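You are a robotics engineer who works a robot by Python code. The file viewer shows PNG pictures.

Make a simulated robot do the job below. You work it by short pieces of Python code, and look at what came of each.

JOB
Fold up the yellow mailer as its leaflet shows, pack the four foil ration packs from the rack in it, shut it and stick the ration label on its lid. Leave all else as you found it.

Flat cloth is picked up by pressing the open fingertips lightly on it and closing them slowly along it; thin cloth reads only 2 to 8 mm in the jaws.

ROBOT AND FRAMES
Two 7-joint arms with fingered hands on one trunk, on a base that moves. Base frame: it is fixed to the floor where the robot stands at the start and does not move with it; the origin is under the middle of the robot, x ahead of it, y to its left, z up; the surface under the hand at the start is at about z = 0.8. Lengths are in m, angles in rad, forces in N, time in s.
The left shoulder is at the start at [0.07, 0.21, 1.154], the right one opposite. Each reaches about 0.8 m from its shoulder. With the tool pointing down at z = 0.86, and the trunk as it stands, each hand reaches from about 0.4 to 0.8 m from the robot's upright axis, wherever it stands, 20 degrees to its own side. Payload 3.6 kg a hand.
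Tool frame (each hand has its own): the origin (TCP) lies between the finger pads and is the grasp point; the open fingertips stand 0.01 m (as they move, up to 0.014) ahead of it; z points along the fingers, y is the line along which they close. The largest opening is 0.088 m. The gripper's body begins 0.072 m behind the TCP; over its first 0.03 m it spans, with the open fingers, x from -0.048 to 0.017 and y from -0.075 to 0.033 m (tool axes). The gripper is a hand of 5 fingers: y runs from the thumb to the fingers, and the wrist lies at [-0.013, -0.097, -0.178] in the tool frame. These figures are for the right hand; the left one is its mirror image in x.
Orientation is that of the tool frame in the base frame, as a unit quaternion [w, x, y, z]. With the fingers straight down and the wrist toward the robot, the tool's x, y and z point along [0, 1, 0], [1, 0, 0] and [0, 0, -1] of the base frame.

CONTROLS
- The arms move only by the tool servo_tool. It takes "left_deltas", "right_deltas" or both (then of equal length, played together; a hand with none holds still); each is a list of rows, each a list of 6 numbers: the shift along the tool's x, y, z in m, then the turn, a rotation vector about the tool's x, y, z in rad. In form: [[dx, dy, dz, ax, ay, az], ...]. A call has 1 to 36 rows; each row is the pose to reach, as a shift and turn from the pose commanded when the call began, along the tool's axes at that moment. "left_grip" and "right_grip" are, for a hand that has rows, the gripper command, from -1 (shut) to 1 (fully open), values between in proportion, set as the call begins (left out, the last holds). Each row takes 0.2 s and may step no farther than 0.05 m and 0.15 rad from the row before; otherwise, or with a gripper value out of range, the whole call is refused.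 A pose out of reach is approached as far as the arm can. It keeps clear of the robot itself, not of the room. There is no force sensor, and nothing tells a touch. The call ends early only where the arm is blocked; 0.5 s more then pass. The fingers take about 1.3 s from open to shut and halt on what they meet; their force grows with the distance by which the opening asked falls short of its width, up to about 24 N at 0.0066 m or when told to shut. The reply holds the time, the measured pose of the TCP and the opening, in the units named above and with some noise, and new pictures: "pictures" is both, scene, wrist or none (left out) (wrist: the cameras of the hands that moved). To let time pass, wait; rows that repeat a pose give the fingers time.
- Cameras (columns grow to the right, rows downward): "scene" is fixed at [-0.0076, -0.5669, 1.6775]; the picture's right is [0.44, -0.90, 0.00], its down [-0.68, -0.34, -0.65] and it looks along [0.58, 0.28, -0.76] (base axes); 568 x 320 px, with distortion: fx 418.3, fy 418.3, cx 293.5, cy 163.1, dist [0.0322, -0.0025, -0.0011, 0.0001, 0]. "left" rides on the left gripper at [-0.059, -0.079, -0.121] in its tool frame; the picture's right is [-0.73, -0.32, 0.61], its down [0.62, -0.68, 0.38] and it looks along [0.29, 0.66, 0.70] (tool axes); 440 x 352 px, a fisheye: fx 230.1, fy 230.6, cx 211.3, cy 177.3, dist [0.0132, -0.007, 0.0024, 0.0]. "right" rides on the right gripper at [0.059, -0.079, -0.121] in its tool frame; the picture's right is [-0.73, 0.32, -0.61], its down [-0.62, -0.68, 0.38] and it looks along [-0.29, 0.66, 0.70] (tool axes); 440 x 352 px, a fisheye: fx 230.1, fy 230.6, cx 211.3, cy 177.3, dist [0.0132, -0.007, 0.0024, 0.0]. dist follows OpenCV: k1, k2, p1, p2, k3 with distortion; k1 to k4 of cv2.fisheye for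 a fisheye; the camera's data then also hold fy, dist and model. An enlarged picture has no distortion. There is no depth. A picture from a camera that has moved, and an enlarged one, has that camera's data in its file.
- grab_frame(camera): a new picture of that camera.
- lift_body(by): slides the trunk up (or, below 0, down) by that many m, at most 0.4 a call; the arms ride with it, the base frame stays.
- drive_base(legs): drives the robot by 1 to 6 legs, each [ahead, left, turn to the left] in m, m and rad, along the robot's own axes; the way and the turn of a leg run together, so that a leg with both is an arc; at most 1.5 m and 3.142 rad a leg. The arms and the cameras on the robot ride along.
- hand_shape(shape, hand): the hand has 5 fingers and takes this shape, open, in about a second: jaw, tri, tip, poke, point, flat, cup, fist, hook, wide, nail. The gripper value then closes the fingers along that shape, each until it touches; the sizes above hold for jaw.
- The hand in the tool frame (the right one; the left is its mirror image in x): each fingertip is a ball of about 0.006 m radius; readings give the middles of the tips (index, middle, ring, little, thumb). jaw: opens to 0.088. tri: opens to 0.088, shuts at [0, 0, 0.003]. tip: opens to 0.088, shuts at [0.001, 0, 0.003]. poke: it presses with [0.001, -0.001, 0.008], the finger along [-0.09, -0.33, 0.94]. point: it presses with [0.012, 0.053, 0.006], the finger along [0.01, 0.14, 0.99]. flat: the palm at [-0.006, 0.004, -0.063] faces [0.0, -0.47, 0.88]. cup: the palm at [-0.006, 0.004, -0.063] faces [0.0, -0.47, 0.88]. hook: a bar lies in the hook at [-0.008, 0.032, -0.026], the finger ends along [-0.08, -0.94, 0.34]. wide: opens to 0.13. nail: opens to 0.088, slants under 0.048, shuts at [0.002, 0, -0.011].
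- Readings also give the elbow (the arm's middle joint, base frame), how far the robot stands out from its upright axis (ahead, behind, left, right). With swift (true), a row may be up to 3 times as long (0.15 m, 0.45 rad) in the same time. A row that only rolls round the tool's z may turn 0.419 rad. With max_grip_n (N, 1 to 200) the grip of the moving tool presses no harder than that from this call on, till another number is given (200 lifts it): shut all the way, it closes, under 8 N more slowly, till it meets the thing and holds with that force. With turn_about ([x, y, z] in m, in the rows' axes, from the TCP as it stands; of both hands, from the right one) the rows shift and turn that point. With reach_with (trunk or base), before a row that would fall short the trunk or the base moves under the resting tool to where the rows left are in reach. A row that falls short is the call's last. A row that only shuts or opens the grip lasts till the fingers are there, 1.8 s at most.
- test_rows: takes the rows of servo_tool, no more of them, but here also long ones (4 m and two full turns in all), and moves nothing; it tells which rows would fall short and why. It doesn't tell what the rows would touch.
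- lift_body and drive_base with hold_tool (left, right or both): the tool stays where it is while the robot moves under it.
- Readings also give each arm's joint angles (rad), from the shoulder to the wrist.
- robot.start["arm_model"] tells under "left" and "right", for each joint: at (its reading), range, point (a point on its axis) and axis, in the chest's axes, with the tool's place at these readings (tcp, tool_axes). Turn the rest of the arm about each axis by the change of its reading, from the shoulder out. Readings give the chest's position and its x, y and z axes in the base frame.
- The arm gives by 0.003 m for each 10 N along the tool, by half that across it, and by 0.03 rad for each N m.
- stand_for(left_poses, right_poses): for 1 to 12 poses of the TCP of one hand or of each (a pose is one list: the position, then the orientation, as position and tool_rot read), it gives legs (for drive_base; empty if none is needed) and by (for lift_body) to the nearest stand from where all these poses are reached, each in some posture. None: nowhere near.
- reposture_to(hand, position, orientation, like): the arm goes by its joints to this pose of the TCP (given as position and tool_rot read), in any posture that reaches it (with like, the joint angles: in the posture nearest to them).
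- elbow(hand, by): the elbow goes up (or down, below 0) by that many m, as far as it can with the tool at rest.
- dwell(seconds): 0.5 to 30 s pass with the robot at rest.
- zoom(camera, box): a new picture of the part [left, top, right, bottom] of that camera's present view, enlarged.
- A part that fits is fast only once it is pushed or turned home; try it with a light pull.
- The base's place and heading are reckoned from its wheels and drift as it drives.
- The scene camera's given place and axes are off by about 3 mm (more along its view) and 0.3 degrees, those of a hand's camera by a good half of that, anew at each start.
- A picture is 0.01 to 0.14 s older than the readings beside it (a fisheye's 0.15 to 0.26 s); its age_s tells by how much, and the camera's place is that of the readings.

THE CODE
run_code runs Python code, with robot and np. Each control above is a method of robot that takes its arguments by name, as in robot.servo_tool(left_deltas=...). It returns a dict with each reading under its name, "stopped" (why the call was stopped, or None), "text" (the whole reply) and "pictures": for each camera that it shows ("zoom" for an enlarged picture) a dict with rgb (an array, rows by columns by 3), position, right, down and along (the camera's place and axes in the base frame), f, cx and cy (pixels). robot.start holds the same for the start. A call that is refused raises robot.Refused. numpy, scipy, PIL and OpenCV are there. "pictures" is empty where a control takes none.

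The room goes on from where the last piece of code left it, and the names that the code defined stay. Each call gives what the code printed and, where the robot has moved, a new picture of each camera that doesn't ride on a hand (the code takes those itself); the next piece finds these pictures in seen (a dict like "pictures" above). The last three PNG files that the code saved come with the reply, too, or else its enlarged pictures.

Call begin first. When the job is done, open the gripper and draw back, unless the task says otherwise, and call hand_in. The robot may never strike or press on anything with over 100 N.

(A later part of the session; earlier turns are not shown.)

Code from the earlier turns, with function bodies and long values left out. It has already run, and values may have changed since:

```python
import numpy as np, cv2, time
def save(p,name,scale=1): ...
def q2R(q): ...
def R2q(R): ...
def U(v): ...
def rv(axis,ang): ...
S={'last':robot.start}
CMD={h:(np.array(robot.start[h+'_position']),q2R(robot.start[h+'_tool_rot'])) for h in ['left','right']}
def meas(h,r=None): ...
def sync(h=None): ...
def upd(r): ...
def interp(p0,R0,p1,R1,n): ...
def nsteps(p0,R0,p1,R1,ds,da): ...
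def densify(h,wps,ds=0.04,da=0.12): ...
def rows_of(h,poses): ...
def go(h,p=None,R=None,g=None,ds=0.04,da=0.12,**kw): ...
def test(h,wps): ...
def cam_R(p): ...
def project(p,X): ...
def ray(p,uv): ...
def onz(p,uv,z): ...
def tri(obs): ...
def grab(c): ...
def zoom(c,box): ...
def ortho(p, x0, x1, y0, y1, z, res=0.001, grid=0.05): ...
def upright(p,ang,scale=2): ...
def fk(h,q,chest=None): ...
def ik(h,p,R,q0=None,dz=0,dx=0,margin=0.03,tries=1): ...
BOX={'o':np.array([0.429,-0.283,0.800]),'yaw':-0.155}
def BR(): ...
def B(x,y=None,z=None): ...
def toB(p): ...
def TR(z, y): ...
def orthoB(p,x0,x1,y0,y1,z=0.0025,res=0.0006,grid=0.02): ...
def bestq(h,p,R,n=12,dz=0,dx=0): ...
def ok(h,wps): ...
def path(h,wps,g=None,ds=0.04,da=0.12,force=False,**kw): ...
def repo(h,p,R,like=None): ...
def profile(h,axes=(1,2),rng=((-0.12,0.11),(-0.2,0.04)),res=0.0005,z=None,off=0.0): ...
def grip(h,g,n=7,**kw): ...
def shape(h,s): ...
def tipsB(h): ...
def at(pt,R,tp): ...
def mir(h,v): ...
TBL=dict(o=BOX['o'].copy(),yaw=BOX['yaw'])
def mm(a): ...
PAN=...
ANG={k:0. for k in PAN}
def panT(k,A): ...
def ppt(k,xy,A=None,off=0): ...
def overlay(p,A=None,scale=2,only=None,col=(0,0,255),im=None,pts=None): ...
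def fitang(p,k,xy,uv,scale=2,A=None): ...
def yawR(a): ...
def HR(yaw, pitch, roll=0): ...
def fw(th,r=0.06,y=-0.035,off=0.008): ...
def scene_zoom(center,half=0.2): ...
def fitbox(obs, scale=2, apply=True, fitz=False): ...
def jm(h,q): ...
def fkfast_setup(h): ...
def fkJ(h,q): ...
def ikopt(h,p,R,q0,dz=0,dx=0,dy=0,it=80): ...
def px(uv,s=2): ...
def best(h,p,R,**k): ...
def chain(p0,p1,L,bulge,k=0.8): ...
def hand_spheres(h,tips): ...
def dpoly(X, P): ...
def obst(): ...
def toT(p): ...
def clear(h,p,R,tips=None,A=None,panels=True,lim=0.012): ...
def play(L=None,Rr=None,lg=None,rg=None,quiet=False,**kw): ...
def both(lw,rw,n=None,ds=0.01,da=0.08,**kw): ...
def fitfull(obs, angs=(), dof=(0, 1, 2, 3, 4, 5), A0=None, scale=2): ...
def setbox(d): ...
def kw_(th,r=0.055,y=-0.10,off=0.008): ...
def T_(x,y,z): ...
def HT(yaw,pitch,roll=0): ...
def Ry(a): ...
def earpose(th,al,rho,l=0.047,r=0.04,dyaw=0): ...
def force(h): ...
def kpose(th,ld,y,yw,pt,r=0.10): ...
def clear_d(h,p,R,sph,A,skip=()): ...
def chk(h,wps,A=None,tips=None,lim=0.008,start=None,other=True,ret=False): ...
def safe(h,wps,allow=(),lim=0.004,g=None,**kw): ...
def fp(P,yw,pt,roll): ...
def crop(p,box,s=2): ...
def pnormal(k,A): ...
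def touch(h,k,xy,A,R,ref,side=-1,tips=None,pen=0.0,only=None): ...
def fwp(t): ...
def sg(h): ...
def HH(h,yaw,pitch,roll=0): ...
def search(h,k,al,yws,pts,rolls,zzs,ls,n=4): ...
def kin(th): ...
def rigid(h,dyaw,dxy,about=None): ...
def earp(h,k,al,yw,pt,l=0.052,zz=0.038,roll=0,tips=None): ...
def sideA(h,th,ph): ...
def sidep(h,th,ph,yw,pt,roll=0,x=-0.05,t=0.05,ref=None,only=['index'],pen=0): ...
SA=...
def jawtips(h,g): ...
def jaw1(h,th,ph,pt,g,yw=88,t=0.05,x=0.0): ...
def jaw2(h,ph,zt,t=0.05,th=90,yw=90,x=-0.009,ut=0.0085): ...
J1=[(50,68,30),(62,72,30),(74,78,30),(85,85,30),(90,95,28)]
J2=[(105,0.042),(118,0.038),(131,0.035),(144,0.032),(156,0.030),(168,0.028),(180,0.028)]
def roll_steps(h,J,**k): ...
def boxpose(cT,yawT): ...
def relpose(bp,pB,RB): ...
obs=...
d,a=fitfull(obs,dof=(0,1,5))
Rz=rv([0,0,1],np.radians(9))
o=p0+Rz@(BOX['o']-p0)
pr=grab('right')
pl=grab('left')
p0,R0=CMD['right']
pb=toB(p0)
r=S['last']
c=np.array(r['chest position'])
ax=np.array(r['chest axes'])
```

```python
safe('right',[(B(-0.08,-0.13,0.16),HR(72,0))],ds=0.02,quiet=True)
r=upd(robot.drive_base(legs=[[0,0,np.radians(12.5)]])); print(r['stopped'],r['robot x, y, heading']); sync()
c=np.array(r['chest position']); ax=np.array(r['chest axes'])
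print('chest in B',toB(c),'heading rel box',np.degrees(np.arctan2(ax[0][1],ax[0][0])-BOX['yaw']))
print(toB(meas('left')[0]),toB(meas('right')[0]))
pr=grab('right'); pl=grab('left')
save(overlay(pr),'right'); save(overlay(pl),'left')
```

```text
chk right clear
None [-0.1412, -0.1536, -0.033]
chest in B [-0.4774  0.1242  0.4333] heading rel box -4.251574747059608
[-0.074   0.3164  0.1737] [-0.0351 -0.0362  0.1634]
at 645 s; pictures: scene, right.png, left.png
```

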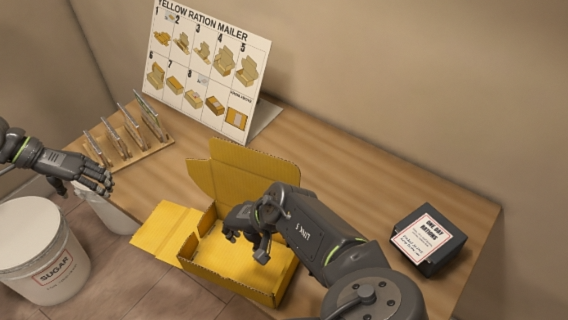

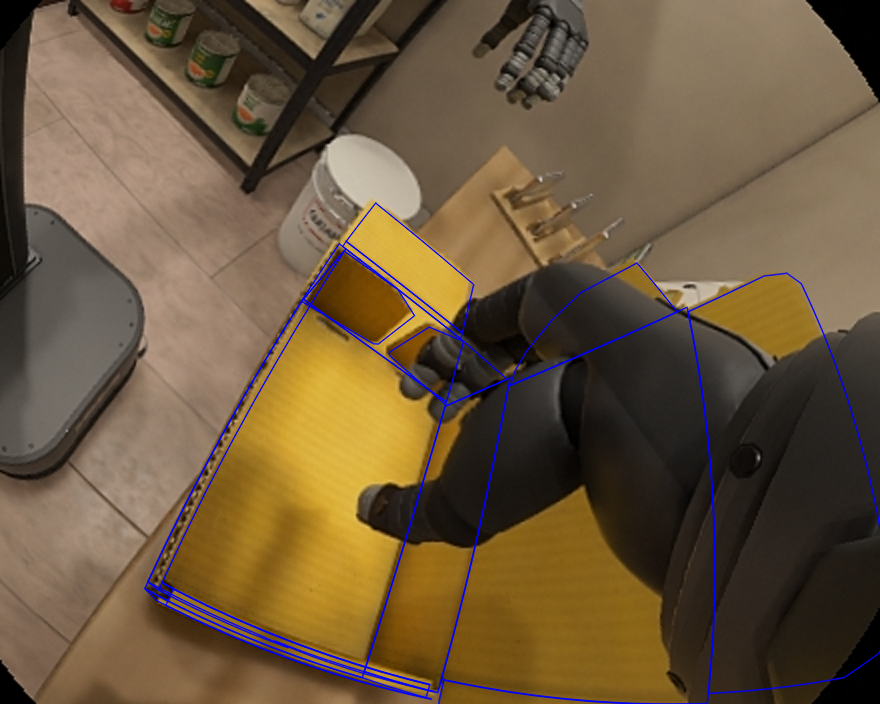

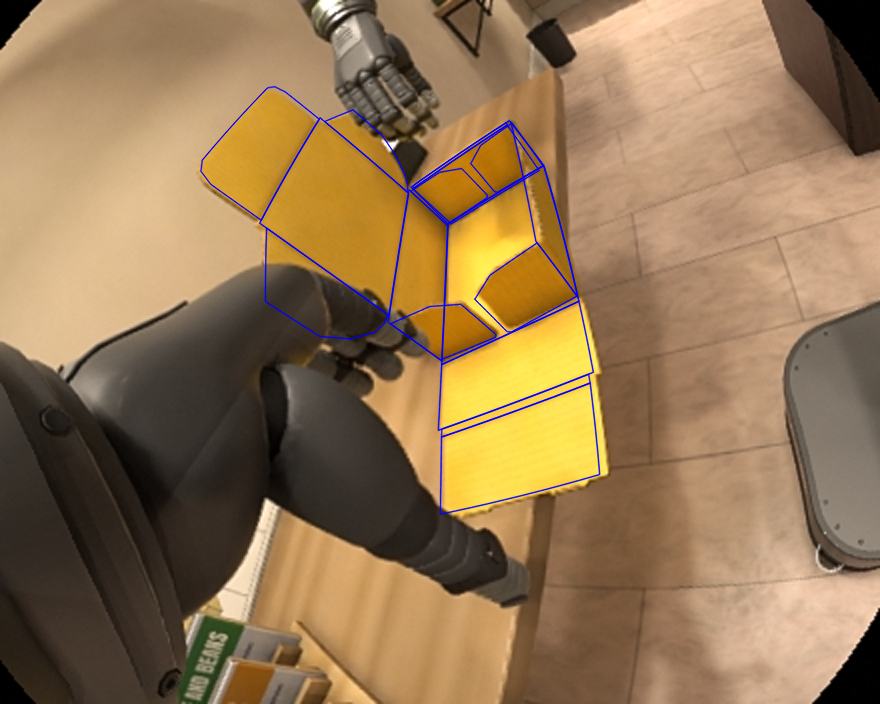

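```python
a=orthoB(pl,-0.13,0.13,-0.14,0.31,z=0.002,res=0.0005); b=orthoB(pr,-0.13,0.13,-0.14,0.31,z=0.002,res=0.0005)
save(np.vstack([a,b]),'o')
```

```text
at 645 s; pictures: o.png
```

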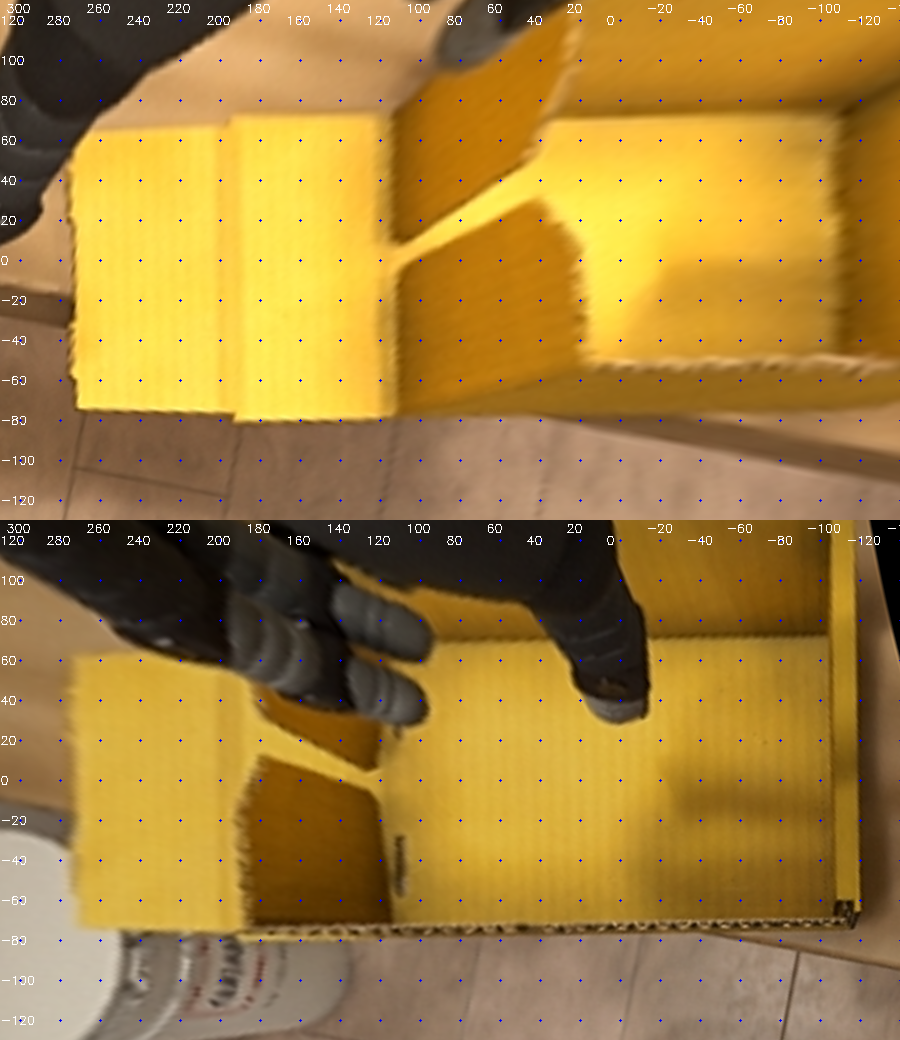

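```python
setbox([-1.7,1,0,0,0,0.6])
shape('right','wide'); grip('right',0.3,n=5,quiet=True,max_grip_n=20)
print(S['last']['right_fingertips'])
for y in (-0.025,-0.035,-0.04):
    print(y,clear('right',B(0.013,y,0.012),HR(82,-1)))
w=[(B(0.005,-0.035,0.12),HR(82,-1)),(B(0.011,-0.035,0.02),HR(82,-1))]
chk('right',w); print(test('right',w+[(B(0.011,-0.035,-0.004),HR(82,-1))]))
print(best('right',B(0.013,-0.035,0.0),HR(82,-1)))
```

```text
[[0.0042, 0.0479, 0.0025], [-0.0091, 0.048, 0.0028], [-0.0239, 0.0492, 0.0003], [-0.0364, 0.0469, -0.0162], [0.0004, -0.0487, 0.0017]]
-0.025 table:middle2 base:middle-1 K:little12 lid:palm11
-0.035 table:middle2 base:middle-1 K:little12 lid:palm11
-0.04 table:middle2 base:middle-1 K:little12 lid:palm11
chk right base:middle7@2.0
every row is in reach
right fingertips at the last pose, as now bent (base frame): [[0.357, -0.242, 0.793], [0.371, -0.244, 0.792], [0.385, -0.244, 0.795], [0.397, -0.247, 0.811], [0.353, -0.339, 0.795]]
(array([ 1.1815,  0.6449, -1.7975,  1.3225, -1.1048,  0.6848,  1.9382]), np.float64(7.108895957933346e-16), np.float64(0.7289100434955817), array([-0.1994, -0.2661,  0.3285]))
at 648 s; pictures: scene
```

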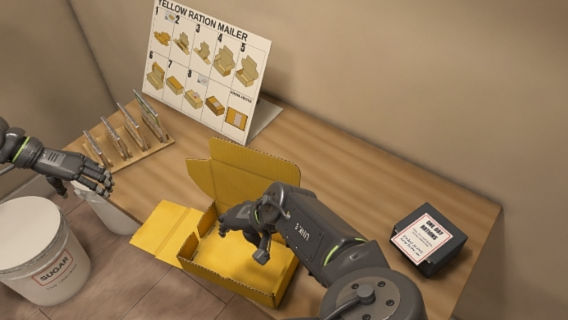

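```python
safe('right',w,ds=0.015,quiet=True,lim=0.002)
path('right',[(B(0.011,-0.035,-0.004),HR(82,-1))],ds=0.005,quiet=True); force('right')
shape('left','point'); robot.dwell(seconds=0.5); S['last']=upd(robot.dwell(seconds=0.5))
print(S['last']['left_fingertips'])
PS=[sidep('left',th,ph,yw,pt,t=t,x=x) for th,ph,yw,pt,t,x in SA]
for s,(p,R) in zip(SA,PS):
    b=best('left',p,R)
    print(s,toB(p).round(3),toB(p+R@np.array(S['last']['left_fingertips'][0])).round(3),clear('left',p,R,A=sideA('left',s[0],s[1])),'|',round(b[1],4),round(b[2],2),b[0].round(2))
```

```text
chk right base:middle7@2.0
right err(box) [ 0.   1.8 14.3] rot [ 0.036 -0.016 -0.002]
[[-0.0117, 0.0525, -0.0006], [0.0082, -0.0063, -0.0488], [0.0211, -0.007, -0.0533], [0.0309, -0.0083, -0.0556], [-0.0154, 0.0257, -0.0235]]
(0, 0, 50, 35, 0.06, -0.05) [-0.068  0.298 -0.053] [-0.05   0.258 -0.023] iL:index-3 | 0.0 0.94 [-0.09  0.89 -0.72  1.57 -0.02  0.38  0.6 ]
(12, 6, 50, 35, 0.058, -0.05) [-0.068  0.298 -0.013] [-0.05   0.258  0.018] iL:index0 | 0.0 0.77 [ 0.44  1.14 -1.46  1.74  1.03  0.46 -0.17]
(25, 14, 52, 33, 0.055, -0.05) [-0.068  0.283  0.032] [-0.05   0.241  0.061] iL:index-1 | 0.0 0.59 [-0.01  1.13 -0.79  1.92  0.23  0.15  0.52]
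(40, 20, 56, 30, 0.052, -0.048) [-0.064  0.256  0.069] [-0.048  0.212  0.096] iL:index0 | 0.0 0.47 [ 0.3   1.2  -1.06  2.05 -0.17  0.02  1.03]
(55, 24, 62, 27, 0.05, -0.045) [-0.057  0.225  0.093] [-0.045  0.179  0.117] iL:index0 | 0.0 0.44 [ 0.92  1.19 -1.63  2.08  0.02 -0.03  0.99]
(70, 27, 68, 24, 0.05, -0.042) [-0.049  0.193  0.108] [-0.042  0.144  0.13 ] iL:index0 | 0.0 0.45 [ 1.29  1.07 -1.96  2.06  0.51 -0.05  0.62]
(85, 30, 72, 20, 0.05, -0.04) [-0.044  0.158  0.113] [-0.04   0.107  0.132] iL:index0 | 0.0 0.49 [ 1.26  0.95 -1.84  2.03  1.14 -0.2   0.02]
(90, 45, 75, 15, 0.05, -0.038) [-0.04   0.135  0.11 ] [-0.038  0.084  0.124] iL:index0 | 0.0 0.54 [ 1.15  0.86 -1.65  1.97  1.25 -0.42 -0.12]
(90, 70, 77, 10, 0.05, -0.036) [-0.036  0.12   0.097] [-0.036  0.068  0.106] iL:index0 | 0.0 0.61 [ 1.15  0.77 -1.64  1.9   1.26 -0.53 -0.13]
(90, 95, 78, 5, 0.05, -0.035) [-0.034  0.114  0.079] [-0.035  0.06   0.084] iL:index0 | 0.0 0.67 [ 1.05  0.69 -1.51  1.84  1.22 -0.69 -0.16]
(88, 112, 78, 0, 0.05, -0.035) [-0.034  0.117  0.07 ] [-0.035  0.063  0.07 ] rL:thumb7 iL:index0 | 0.0 0.7 [ 1.14  0.66 -1.63  1.81  1.22 -0.71 -0.1 ]
at 655 s; pictures: scene
```

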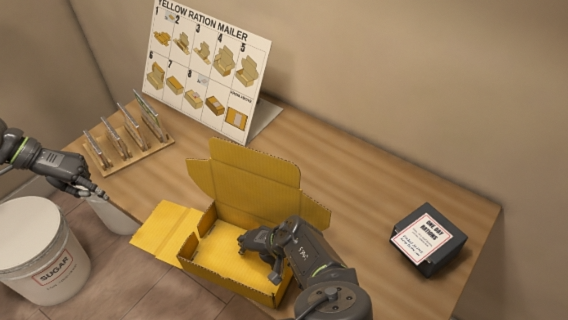

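```python
p0,R0=PS[0]; b0=toB(p0)
w=[(B(b0[0]-0.025,b0[1]+0.045,0.10),R0),(B(b0[0]-0.025,b0[1]+0.045,b0[2]-0.008),R0),(B(b0[0],b0[1],b0[2]-0.008),R0)]
chk('left',w); print(test('left',w+PS))
safe('left',w[:2],ds=0.025,quiet=True); force('left')
pl=grab('left'); pr=grab('right'); save(overlay(pl),'left'); save(overlay(pr),'right'); print(tipsB('left')[0],S['last']['left_joint angles'],S['last']['chest position'])
```

```text
chk left iL:index2@3.0
every row is in reach
left fingertips at the last pose, as now bent (base frame): [[0.306, -0.195, 0.869], [0.31, -0.133, 0.918], [0.322, -0.128, 0.922], [0.332, -0.126, 0.925], [0.296, -0.17, 0.892]]
chk left clear
left err(box) [ 2.   2.6 -0.1] rot [ 0.001 -0.004  0.001]
[-0.0731  0.3056 -0.0309] [-0.387, 0.454, 0.068, 1.511, 2.002, -0.826, -1.848] [-0.1419, -0.151, 1.2333]
at 661 s; pictures: scene, left.png, right.png
```

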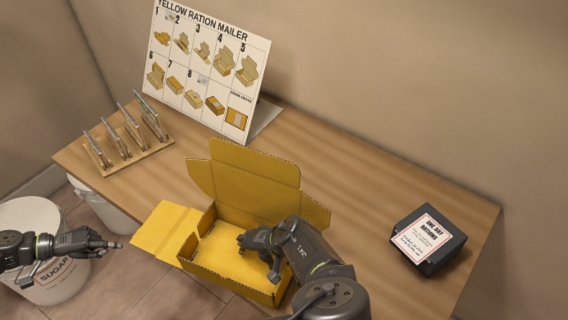

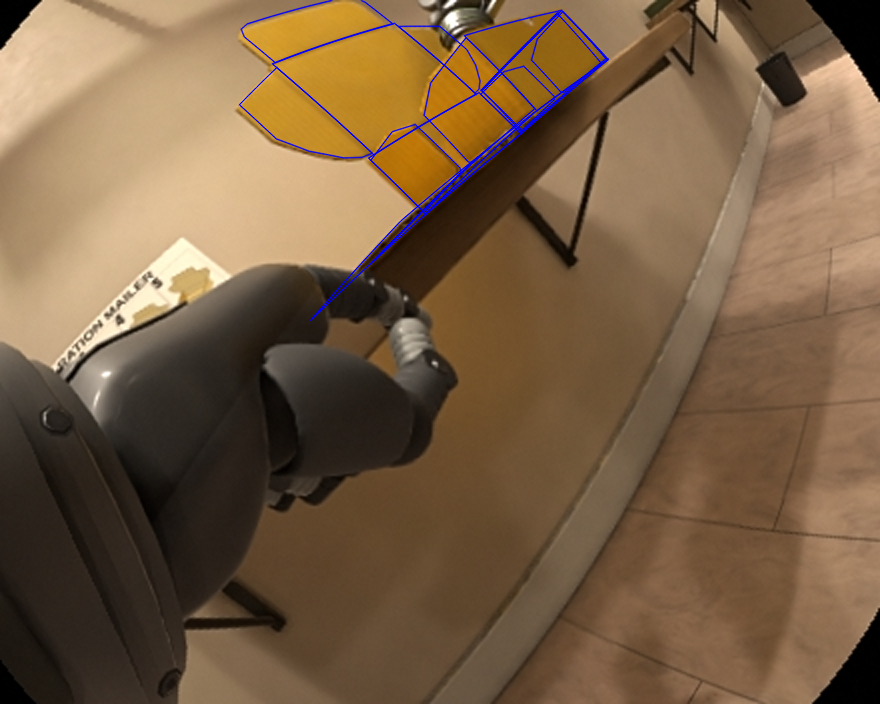

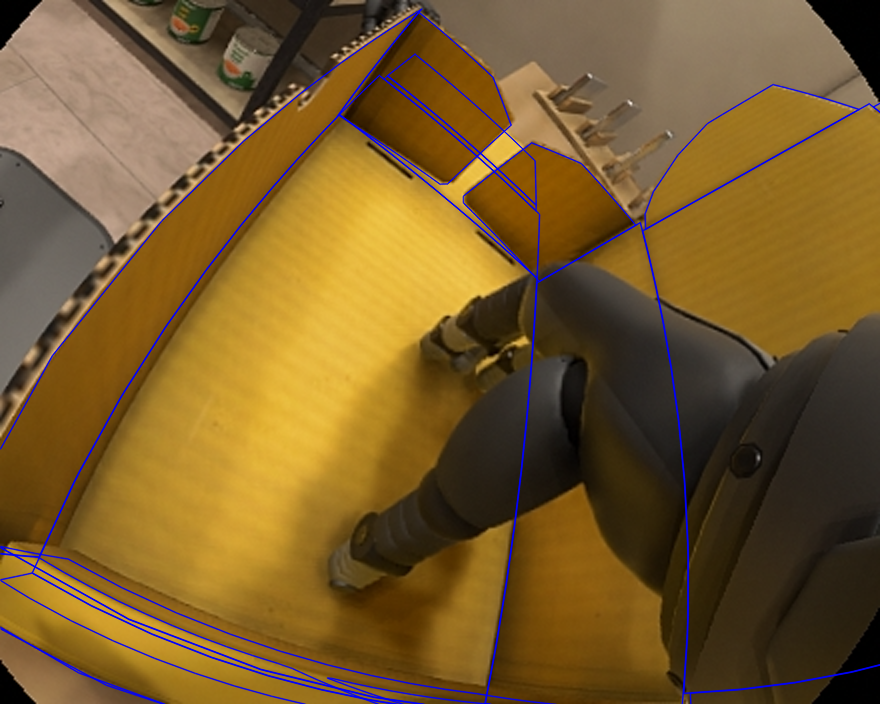

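```python
path('left',[w[2]],ds=0.01,quiet=True)
path('left',PS[:4],ds=0.01,da=0.06,quiet=True); force('left'); force('right')
A=sideA('left',*SA[3][:2])
pl=grab('left'); pr=grab('right'); save(overlay(pl,A),'left'); save(overlay(pr,A),'right'); print(tipsB('left')[0],S['last']['left_joint angles'])
```

```text
left err(box) [-0.1  0.6  1.2] rot [ 0.001 -0.005 -0.004]
right err(box) [ 0.1  3.2 14.8] rot [ 0.028 -0.014 -0.002]
[-0.0484  0.2123  0.0971] [-0.269, 0.777, -0.216, 2.047, 1.461, -0.541, -0.909]
at 667 s; pictures: scene, left.png, right.png
```

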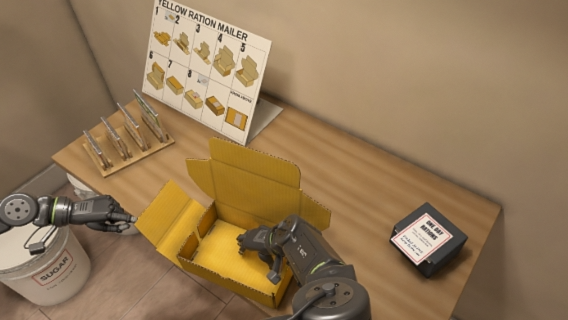

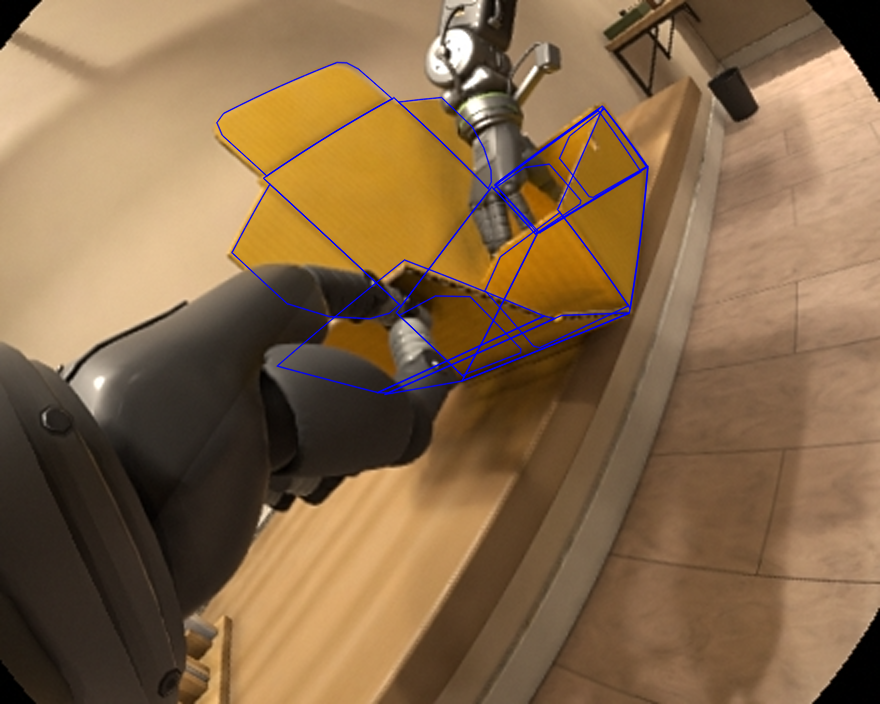

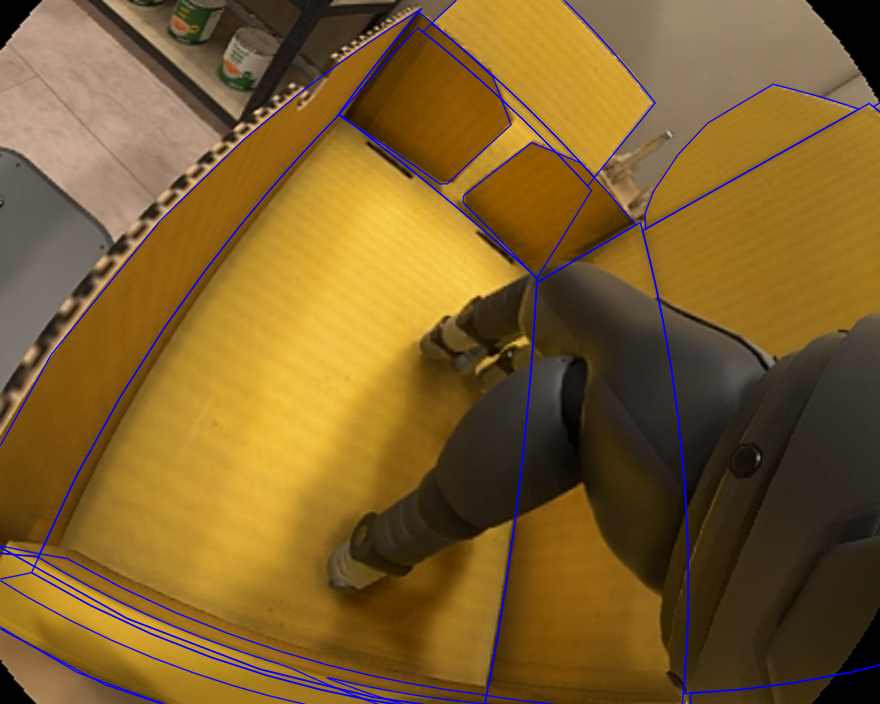

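```python
path('left',PS[4:6],ds=0.01,da=0.06,quiet=True); force('left'); force('right')
A=sideA('left',*SA[5][:2])
pl=grab('left'); pr=grab('right'); save(overlay(pl,A),'left'); save(overlay(pr,A),'right'); print(tipsB('left')[0],S['last']['left_joint angles'])
save(zoom('right',[240,0,400,140]),'z',2)
```

```text
left err(box) [-0.1  2.  -3.3] rot [ 0.005 -0.005  0.005]
right err(box) [ 0.2  3.1 14.7] rot [ 0.028 -0.014 -0.002]
[-0.0422  0.1458  0.1257] [0.077, 0.721, -0.415, 2.065, 1.265, -0.827, -0.648]
at 669 s; pictures: scene, left.png, right.png, z.png
```

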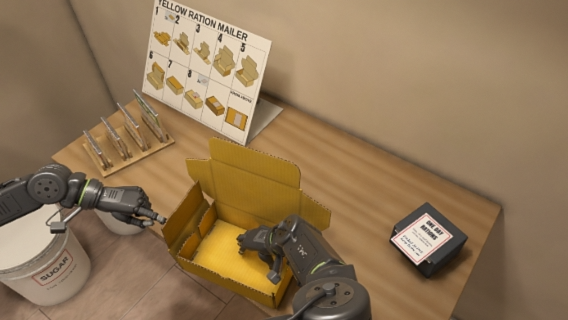

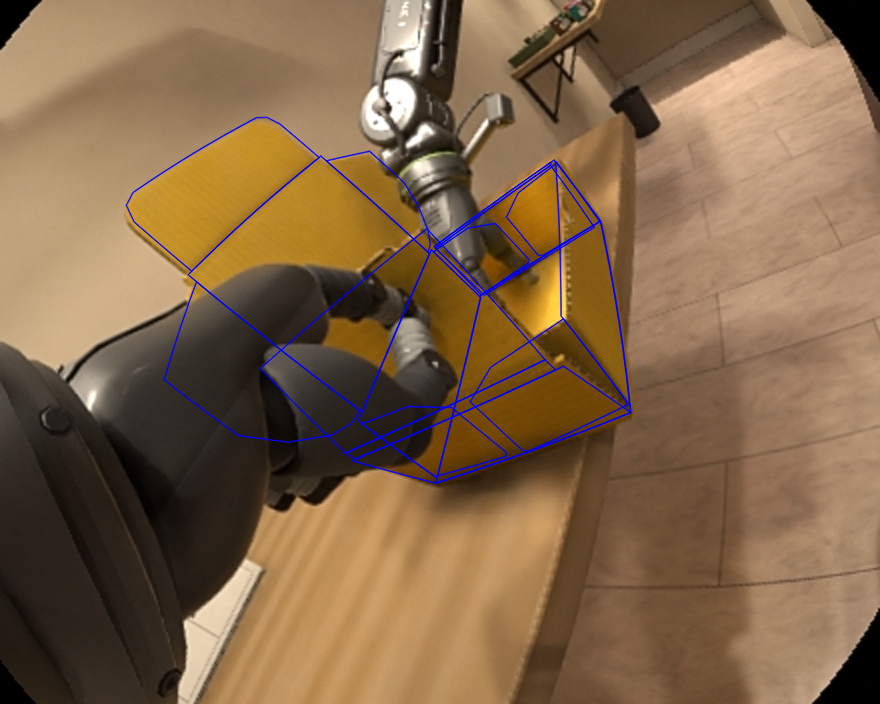

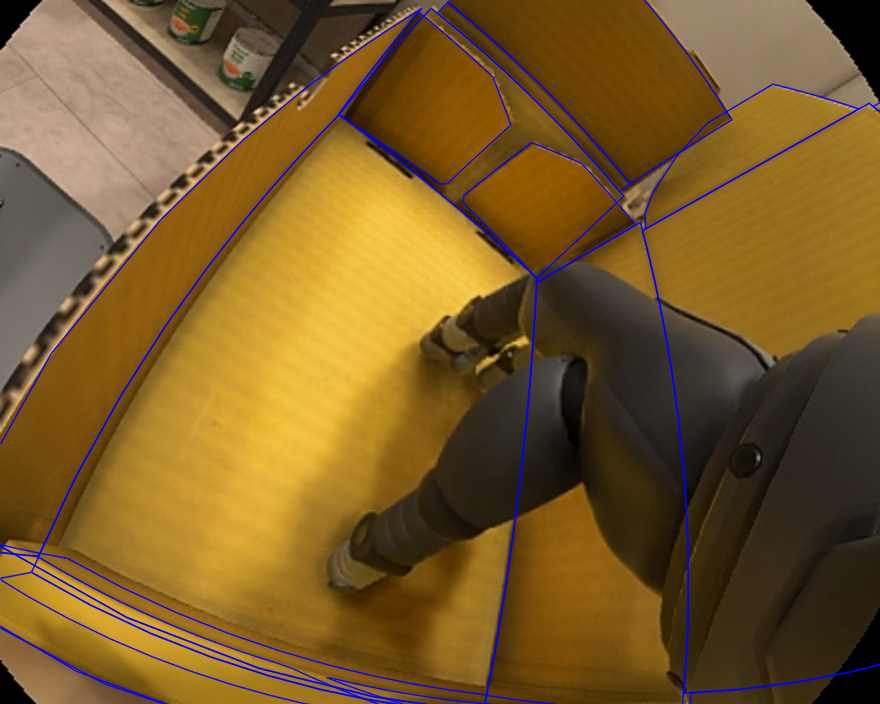

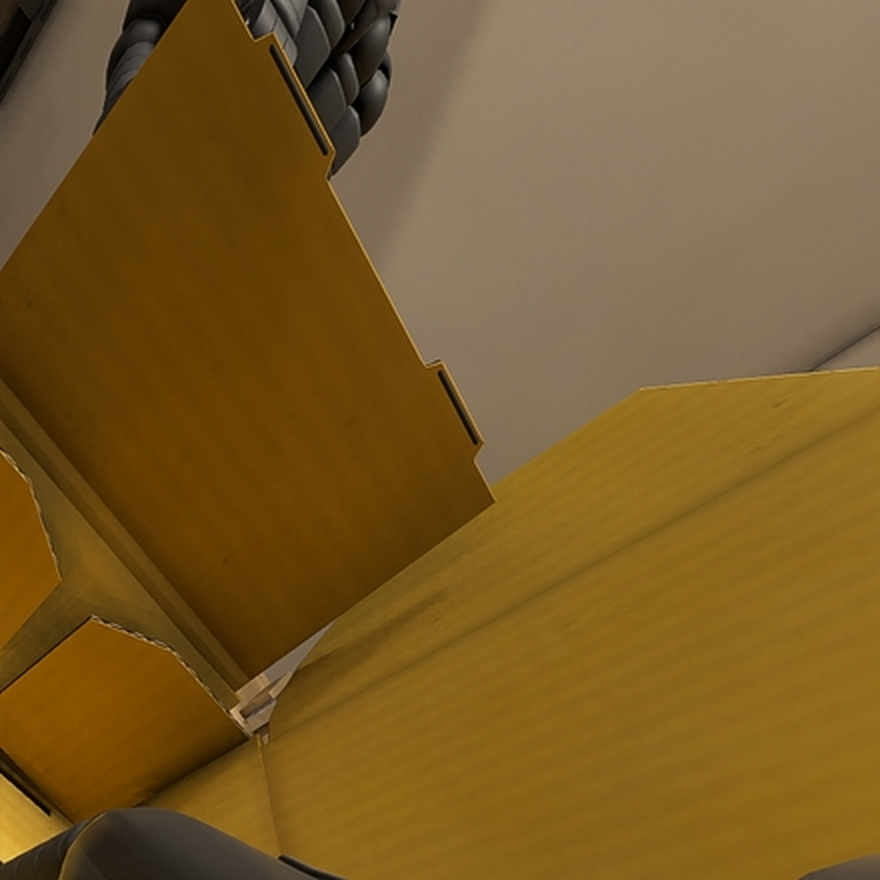

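```python
pm,Rm=meas('right')
for th,ph in [(90,70),(90,85),(90,95),(88,105),(88,112),(90,125),(90,140)]:
    print(th,ph,clear('right',pm,Rm,A=sideA('left',th,ph),lim=0.02))
print(test('left',PS[6:]))
path('left',PS[6:9],ds=0.008,da=0.06,quiet=True); force('left'); force('right')
A=sideA('left',*SA[8][:2])
pl=grab('left'); pr=grab('right'); save(overlay(pl,A),'left'); save(overlay(pr,A),'right'); print(tipsB('left')[0],S['last']['left_joint angles'])
```

```text
90 70 table:thumb2 base:thumb-2 K:little14 lid:palm14
90 85 table:thumb2 base:thumb-2 K:little14 lid:palm14
90 95 table:thumb2 base:thumb-2 K:little14 lid:palm14
88 105 table:thumb2 base:thumb-2 K:little14 lid:palm14
88 112 table:thumb2 base:thumb-2 K:little14 lid:palm14 iL:middle19
90 125 table:thumb2 base:thumb-2 K:little14 lid:palm14
90 140 table:thumb2 base:thumb-2 K:little14 lid:palm14
every row is in reach
left fingertips at the last pose, as now bent (base frame): [[0.306, -0.196, 0.868], [0.31, -0.133, 0.918], [0.322, -0.128, 0.922], [0.332, -0.126, 0.925], [0.296, -0.17, 0.891]]
left err(box) [ 0.3  1.5 -1.4] rot [-0.005 -0.    -0.003]
right err(box) [ 0.2  3.  14.7] rot [ 0.028 -0.014 -0.002]
[-0.0358  0.0678  0.1047] [0.419, 0.506, -0.682, 1.904, 1.058, -1.133, -0.501]
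at 671 s; pictures: scene, left.png, right.png
```

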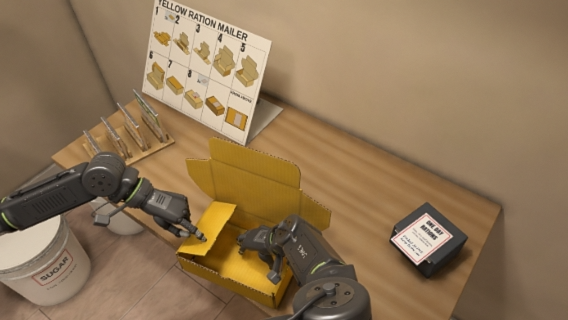

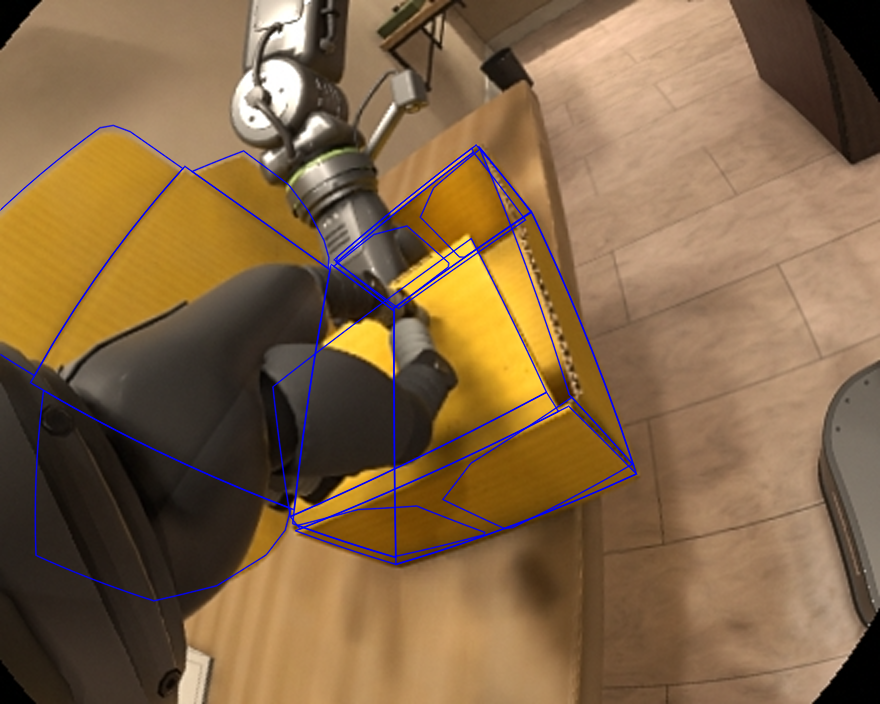

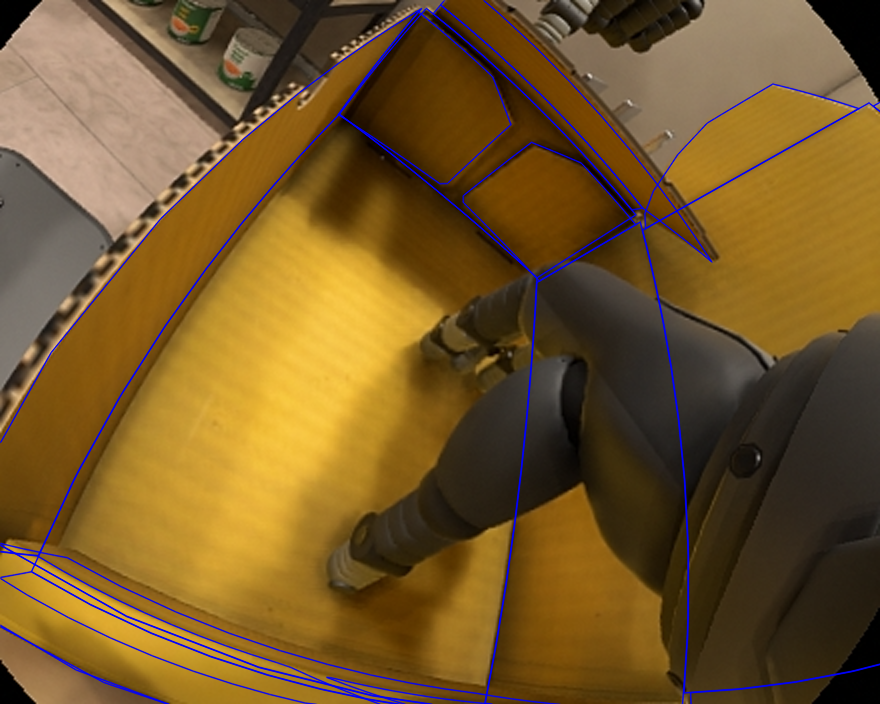

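```python
path('left',PS[9:],ds=0.008,da=0.06,quiet=True); force('left')
upd(robot.dwell(seconds=3))
A=sideA('left',*SA[10][:2])
pr=grab('right'); save(overlay(pr,A),'right0')
back=[sidep('left',th,ph,78,pt,t=0.05,x=-0.035) for th,ph,pt in [(85,95,5),(78,85,10),(68,75,15),(58,65,20),(48,55,22)]]
print([toB(b[0]).round(3) for b in back])
path('left',back,ds=0.01,da=0.06,quiet=True); force('left')
upd(robot.dwell(seconds=0.7))
A=sideA('left',52,68)
pl=grab('left'); pr=grab('right'); save(overlay(pl,A),'left'); save(overlay(pr,A),'right')
```

```text
left err(box) [0.7 2.3 0.6] rot [-0.008 -0.007 -0.004]
[array([-0.035,  0.122,  0.084]), array([-0.035,  0.136,  0.094]), array([-0.035,  0.159,  0.101]), array([-0.035,  0.186,  0.101]), array([-0.035,  0.214,  0.095])]
left err(box) [ 0.8 -0.2 -1.1] rot [-0.004  0.001 -0.002]
at 680 s; pictures: scene, right0.png, left.png, right.png
```

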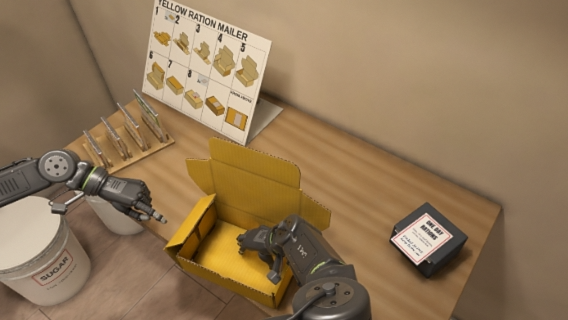

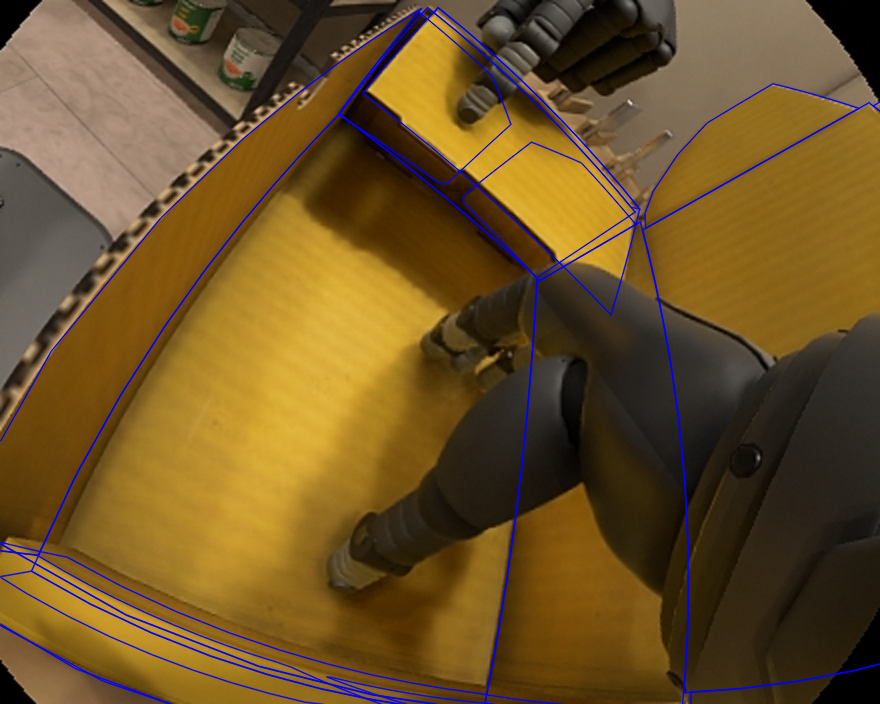

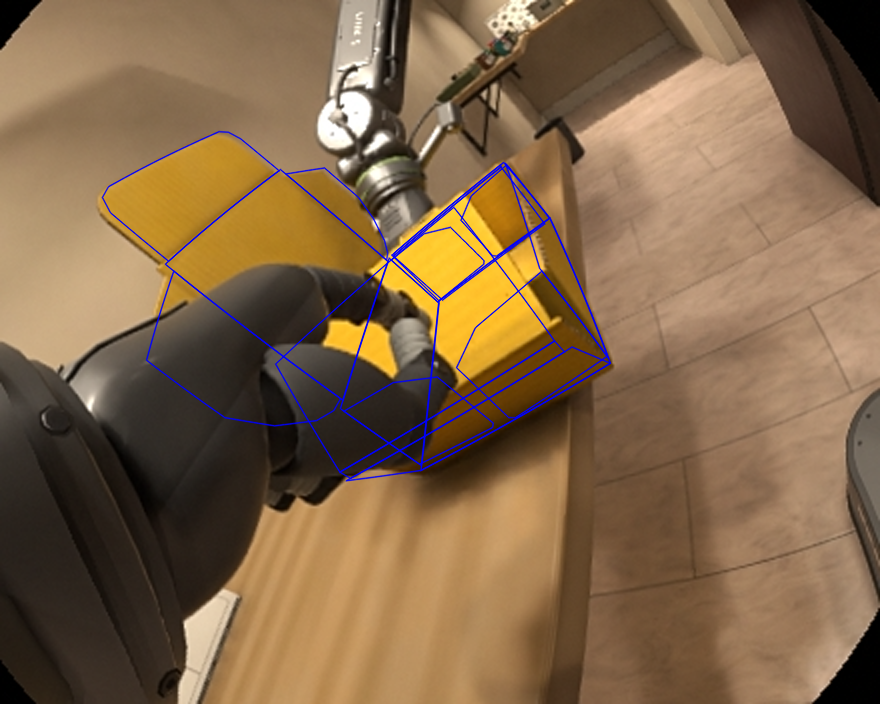

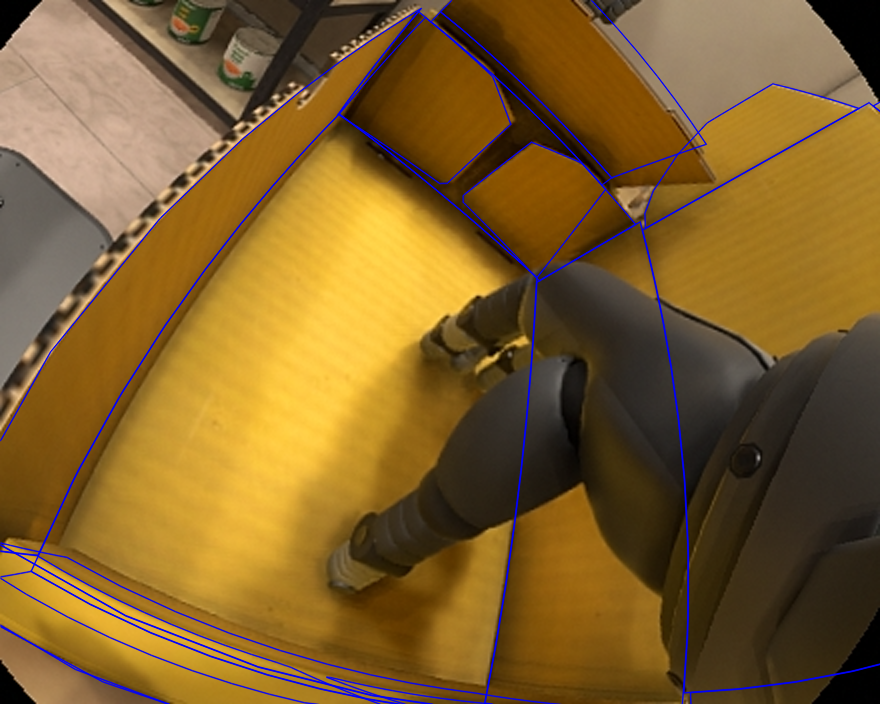

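```python
ANG.update(sideA('left',62,72))
pc=toB(CMD['left'][0])
safe('left',[(B(-0.03,0.25,0.13),HH('left',82,25))],ds=0.02,quiet=True,lim=0.003)
shape('left','jaw'); grip('left',0.6,n=6,quiet=True,max_grip_n=20)
P1=[jaw1('left',th,ph,pt,0.6) for th,ph,pt in J1]
for s,(p,R) in zip(J1,P1):
    b=best('left',p,R)
    print(s,toB(p).round(3),clear('left',p,R,A=sideA('left',s[0],s[1])),'|',round(b[1],4),round(b[2],2))
chk('left',P1[:1])
P2=[jaw2('left',ph,zt) for ph,zt in J2]
for s,q in zip(J2,P2): print(s,toB(q[0]).round(3),round(q[2],2),round(q[3],1))
print(test('left',P1+[q[:2] for q in P2]))
```

```text
chk left clear
(50, 68, 30) [-0.01   0.185  0.096] iL:index-1 | 0.0 0.79
(62, 72, 30) [-0.01   0.157  0.098] iL:index-1 | 0.0 0.86
(74, 78, 30) [-0.01   0.13   0.092] iL:index-1 | 0.0 0.9
(85, 85, 30) [-0.01   0.107  0.08 ] iL:index-1 | 0.0 0.95
(90, 95, 28) [-0.01   0.097  0.068] eFL:thumb6 sL:thumb9 iL:index0 | 0.0 0.89
chk left clear
(105, 0.042) [-0.009  0.093  0.06 ] 0.38 27.0
(118, 0.038) [-0.009  0.094  0.052] 0.27 21.7
(131, 0.035) [-0.009  0.096  0.046] 0.11 16.2
(144, 0.032) [-0.009  0.099  0.039] -0.08 11.1
(156, 0.03) [-0.009  0.103  0.035] -0.28 6.2
(168, 0.028) [-0.009  0.107  0.031] -0.5 1.8
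(180, 0.028) [-0.009  0.112  0.029] -0.73 -5.8
every row is in reach
left fingertips at the last pose, as now bent (base frame): [[0.327, -0.185, 0.819], [0.341, -0.185, 0.82], [0.355, -0.185, 0.823], [0.368, -0.186, 0.836], [0.328, -0.103, 0.83]]
at 684 s; pictures: scene
```

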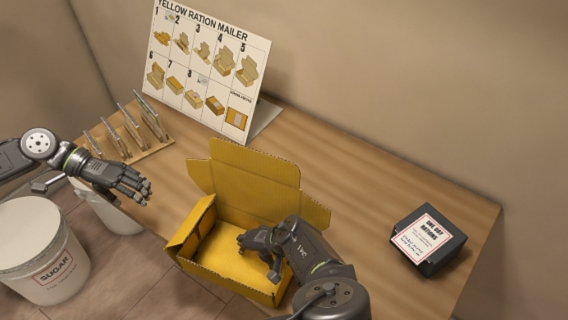

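```python
chk('left',P1[1:],A=sideA('left',90,110),start=P1[0],lim=0.015)
path('left',P1[:1],ds=0.015,quiet=True)
path('left',P1[1:],ds=0.007,da=0.05,quiet=True); force('left'); force('right')
A=sideA('left',90,95)
pl=grab('left'); pr=grab('right'); save(overlay(pl,A),'left'); save(overlay(pr,A),'right'); print(tipsB('left'),S['last']['left_joint angles'])
```

```text
chk left eFL:thumb6@4.0 sL:thumb9@4.0 iL:middle13@4.0
left err(box) [-1.2  0.6 -1.2] rot [-0.007  0.001 -0.006]
right err(box) [ 0.4  3.  14.6] rot [ 0.028 -0.014 -0.002]
[[-0.0153  0.0605  0.0829]
 [-0.0005  0.0608  0.0832]
 [ 0.0133  0.0612  0.086 ]
 [ 0.0255  0.0682  0.0978]
 [-0.0124  0.1337  0.0441]] [0.419, 0.431, -0.656, 1.543, 1.581, -0.99, -1.171]
at 689 s; pictures: scene, left.png, right.png
```

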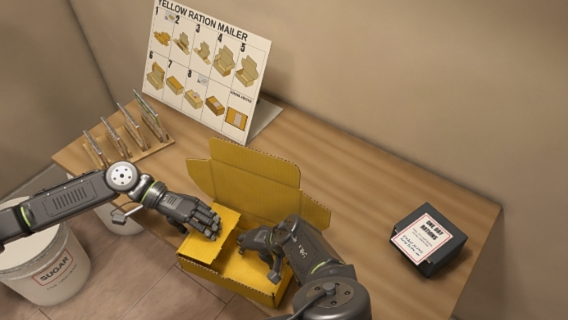

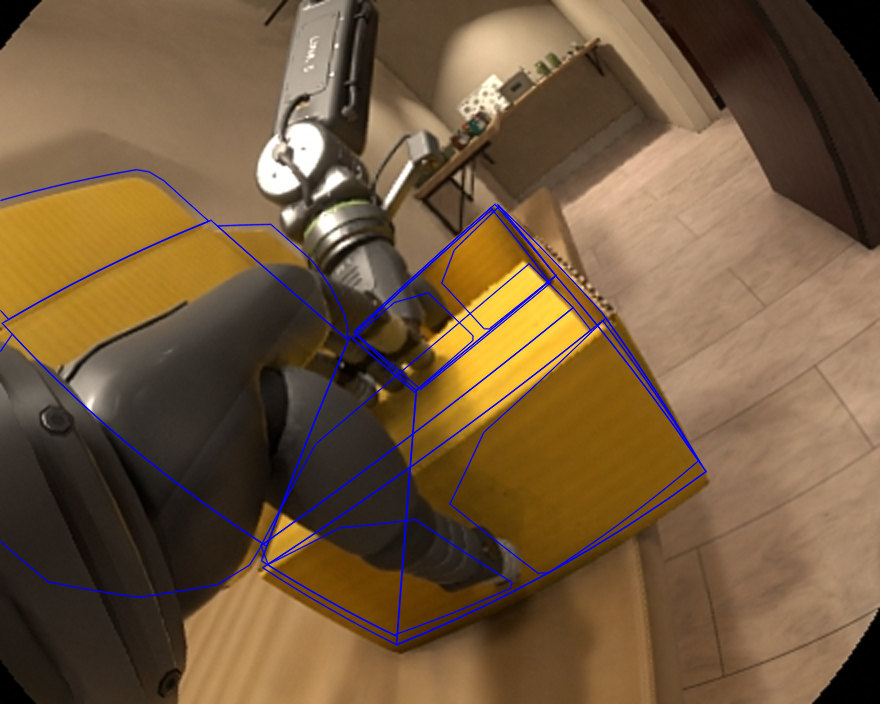

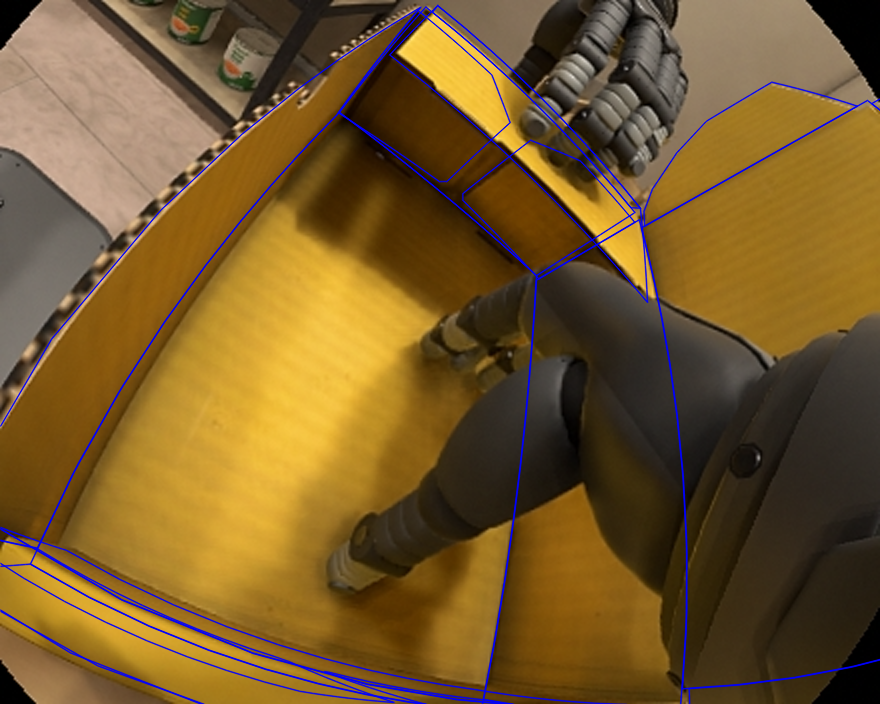

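```python
roll_steps('left',J2[:4])
A=sideA('left',90,144)
pl=grab('left'); pr=grab('right'); save(overlay(pl,A),'left'); save(pr,'right',2)
```

```text
105 0.38 0.0581 [ 0.0007  0.0613  0.0695 -0.0082  0.1238  0.0395]
left err(box) [ 0.5  1.4 -2.3] rot [-0.001 -0.001 -0.002]
118 0.27 0.0559 [-0.0003  0.0612  0.0609 -0.0098  0.1259  0.0372]
left err(box) [-0.9  0.6 -1. ] rot [-0.002 -0.001 -0.005]
131 0.11 0.0457 [ 0.0003  0.067   0.0485 -0.0089  0.1227  0.0342]
left err(box) [-0.   0.8 -1.4] rot [ 0.006 -0.004 -0.005]
144 -0.08 0.0375 [ 0.0007  0.0729  0.0397 -0.0094  0.1221  0.0306]
left err(box) [-0.5  0.6 -1.6] rot [-0.001  0.001  0.001]
at 699 s; pictures: scene, left.png, right.png
```

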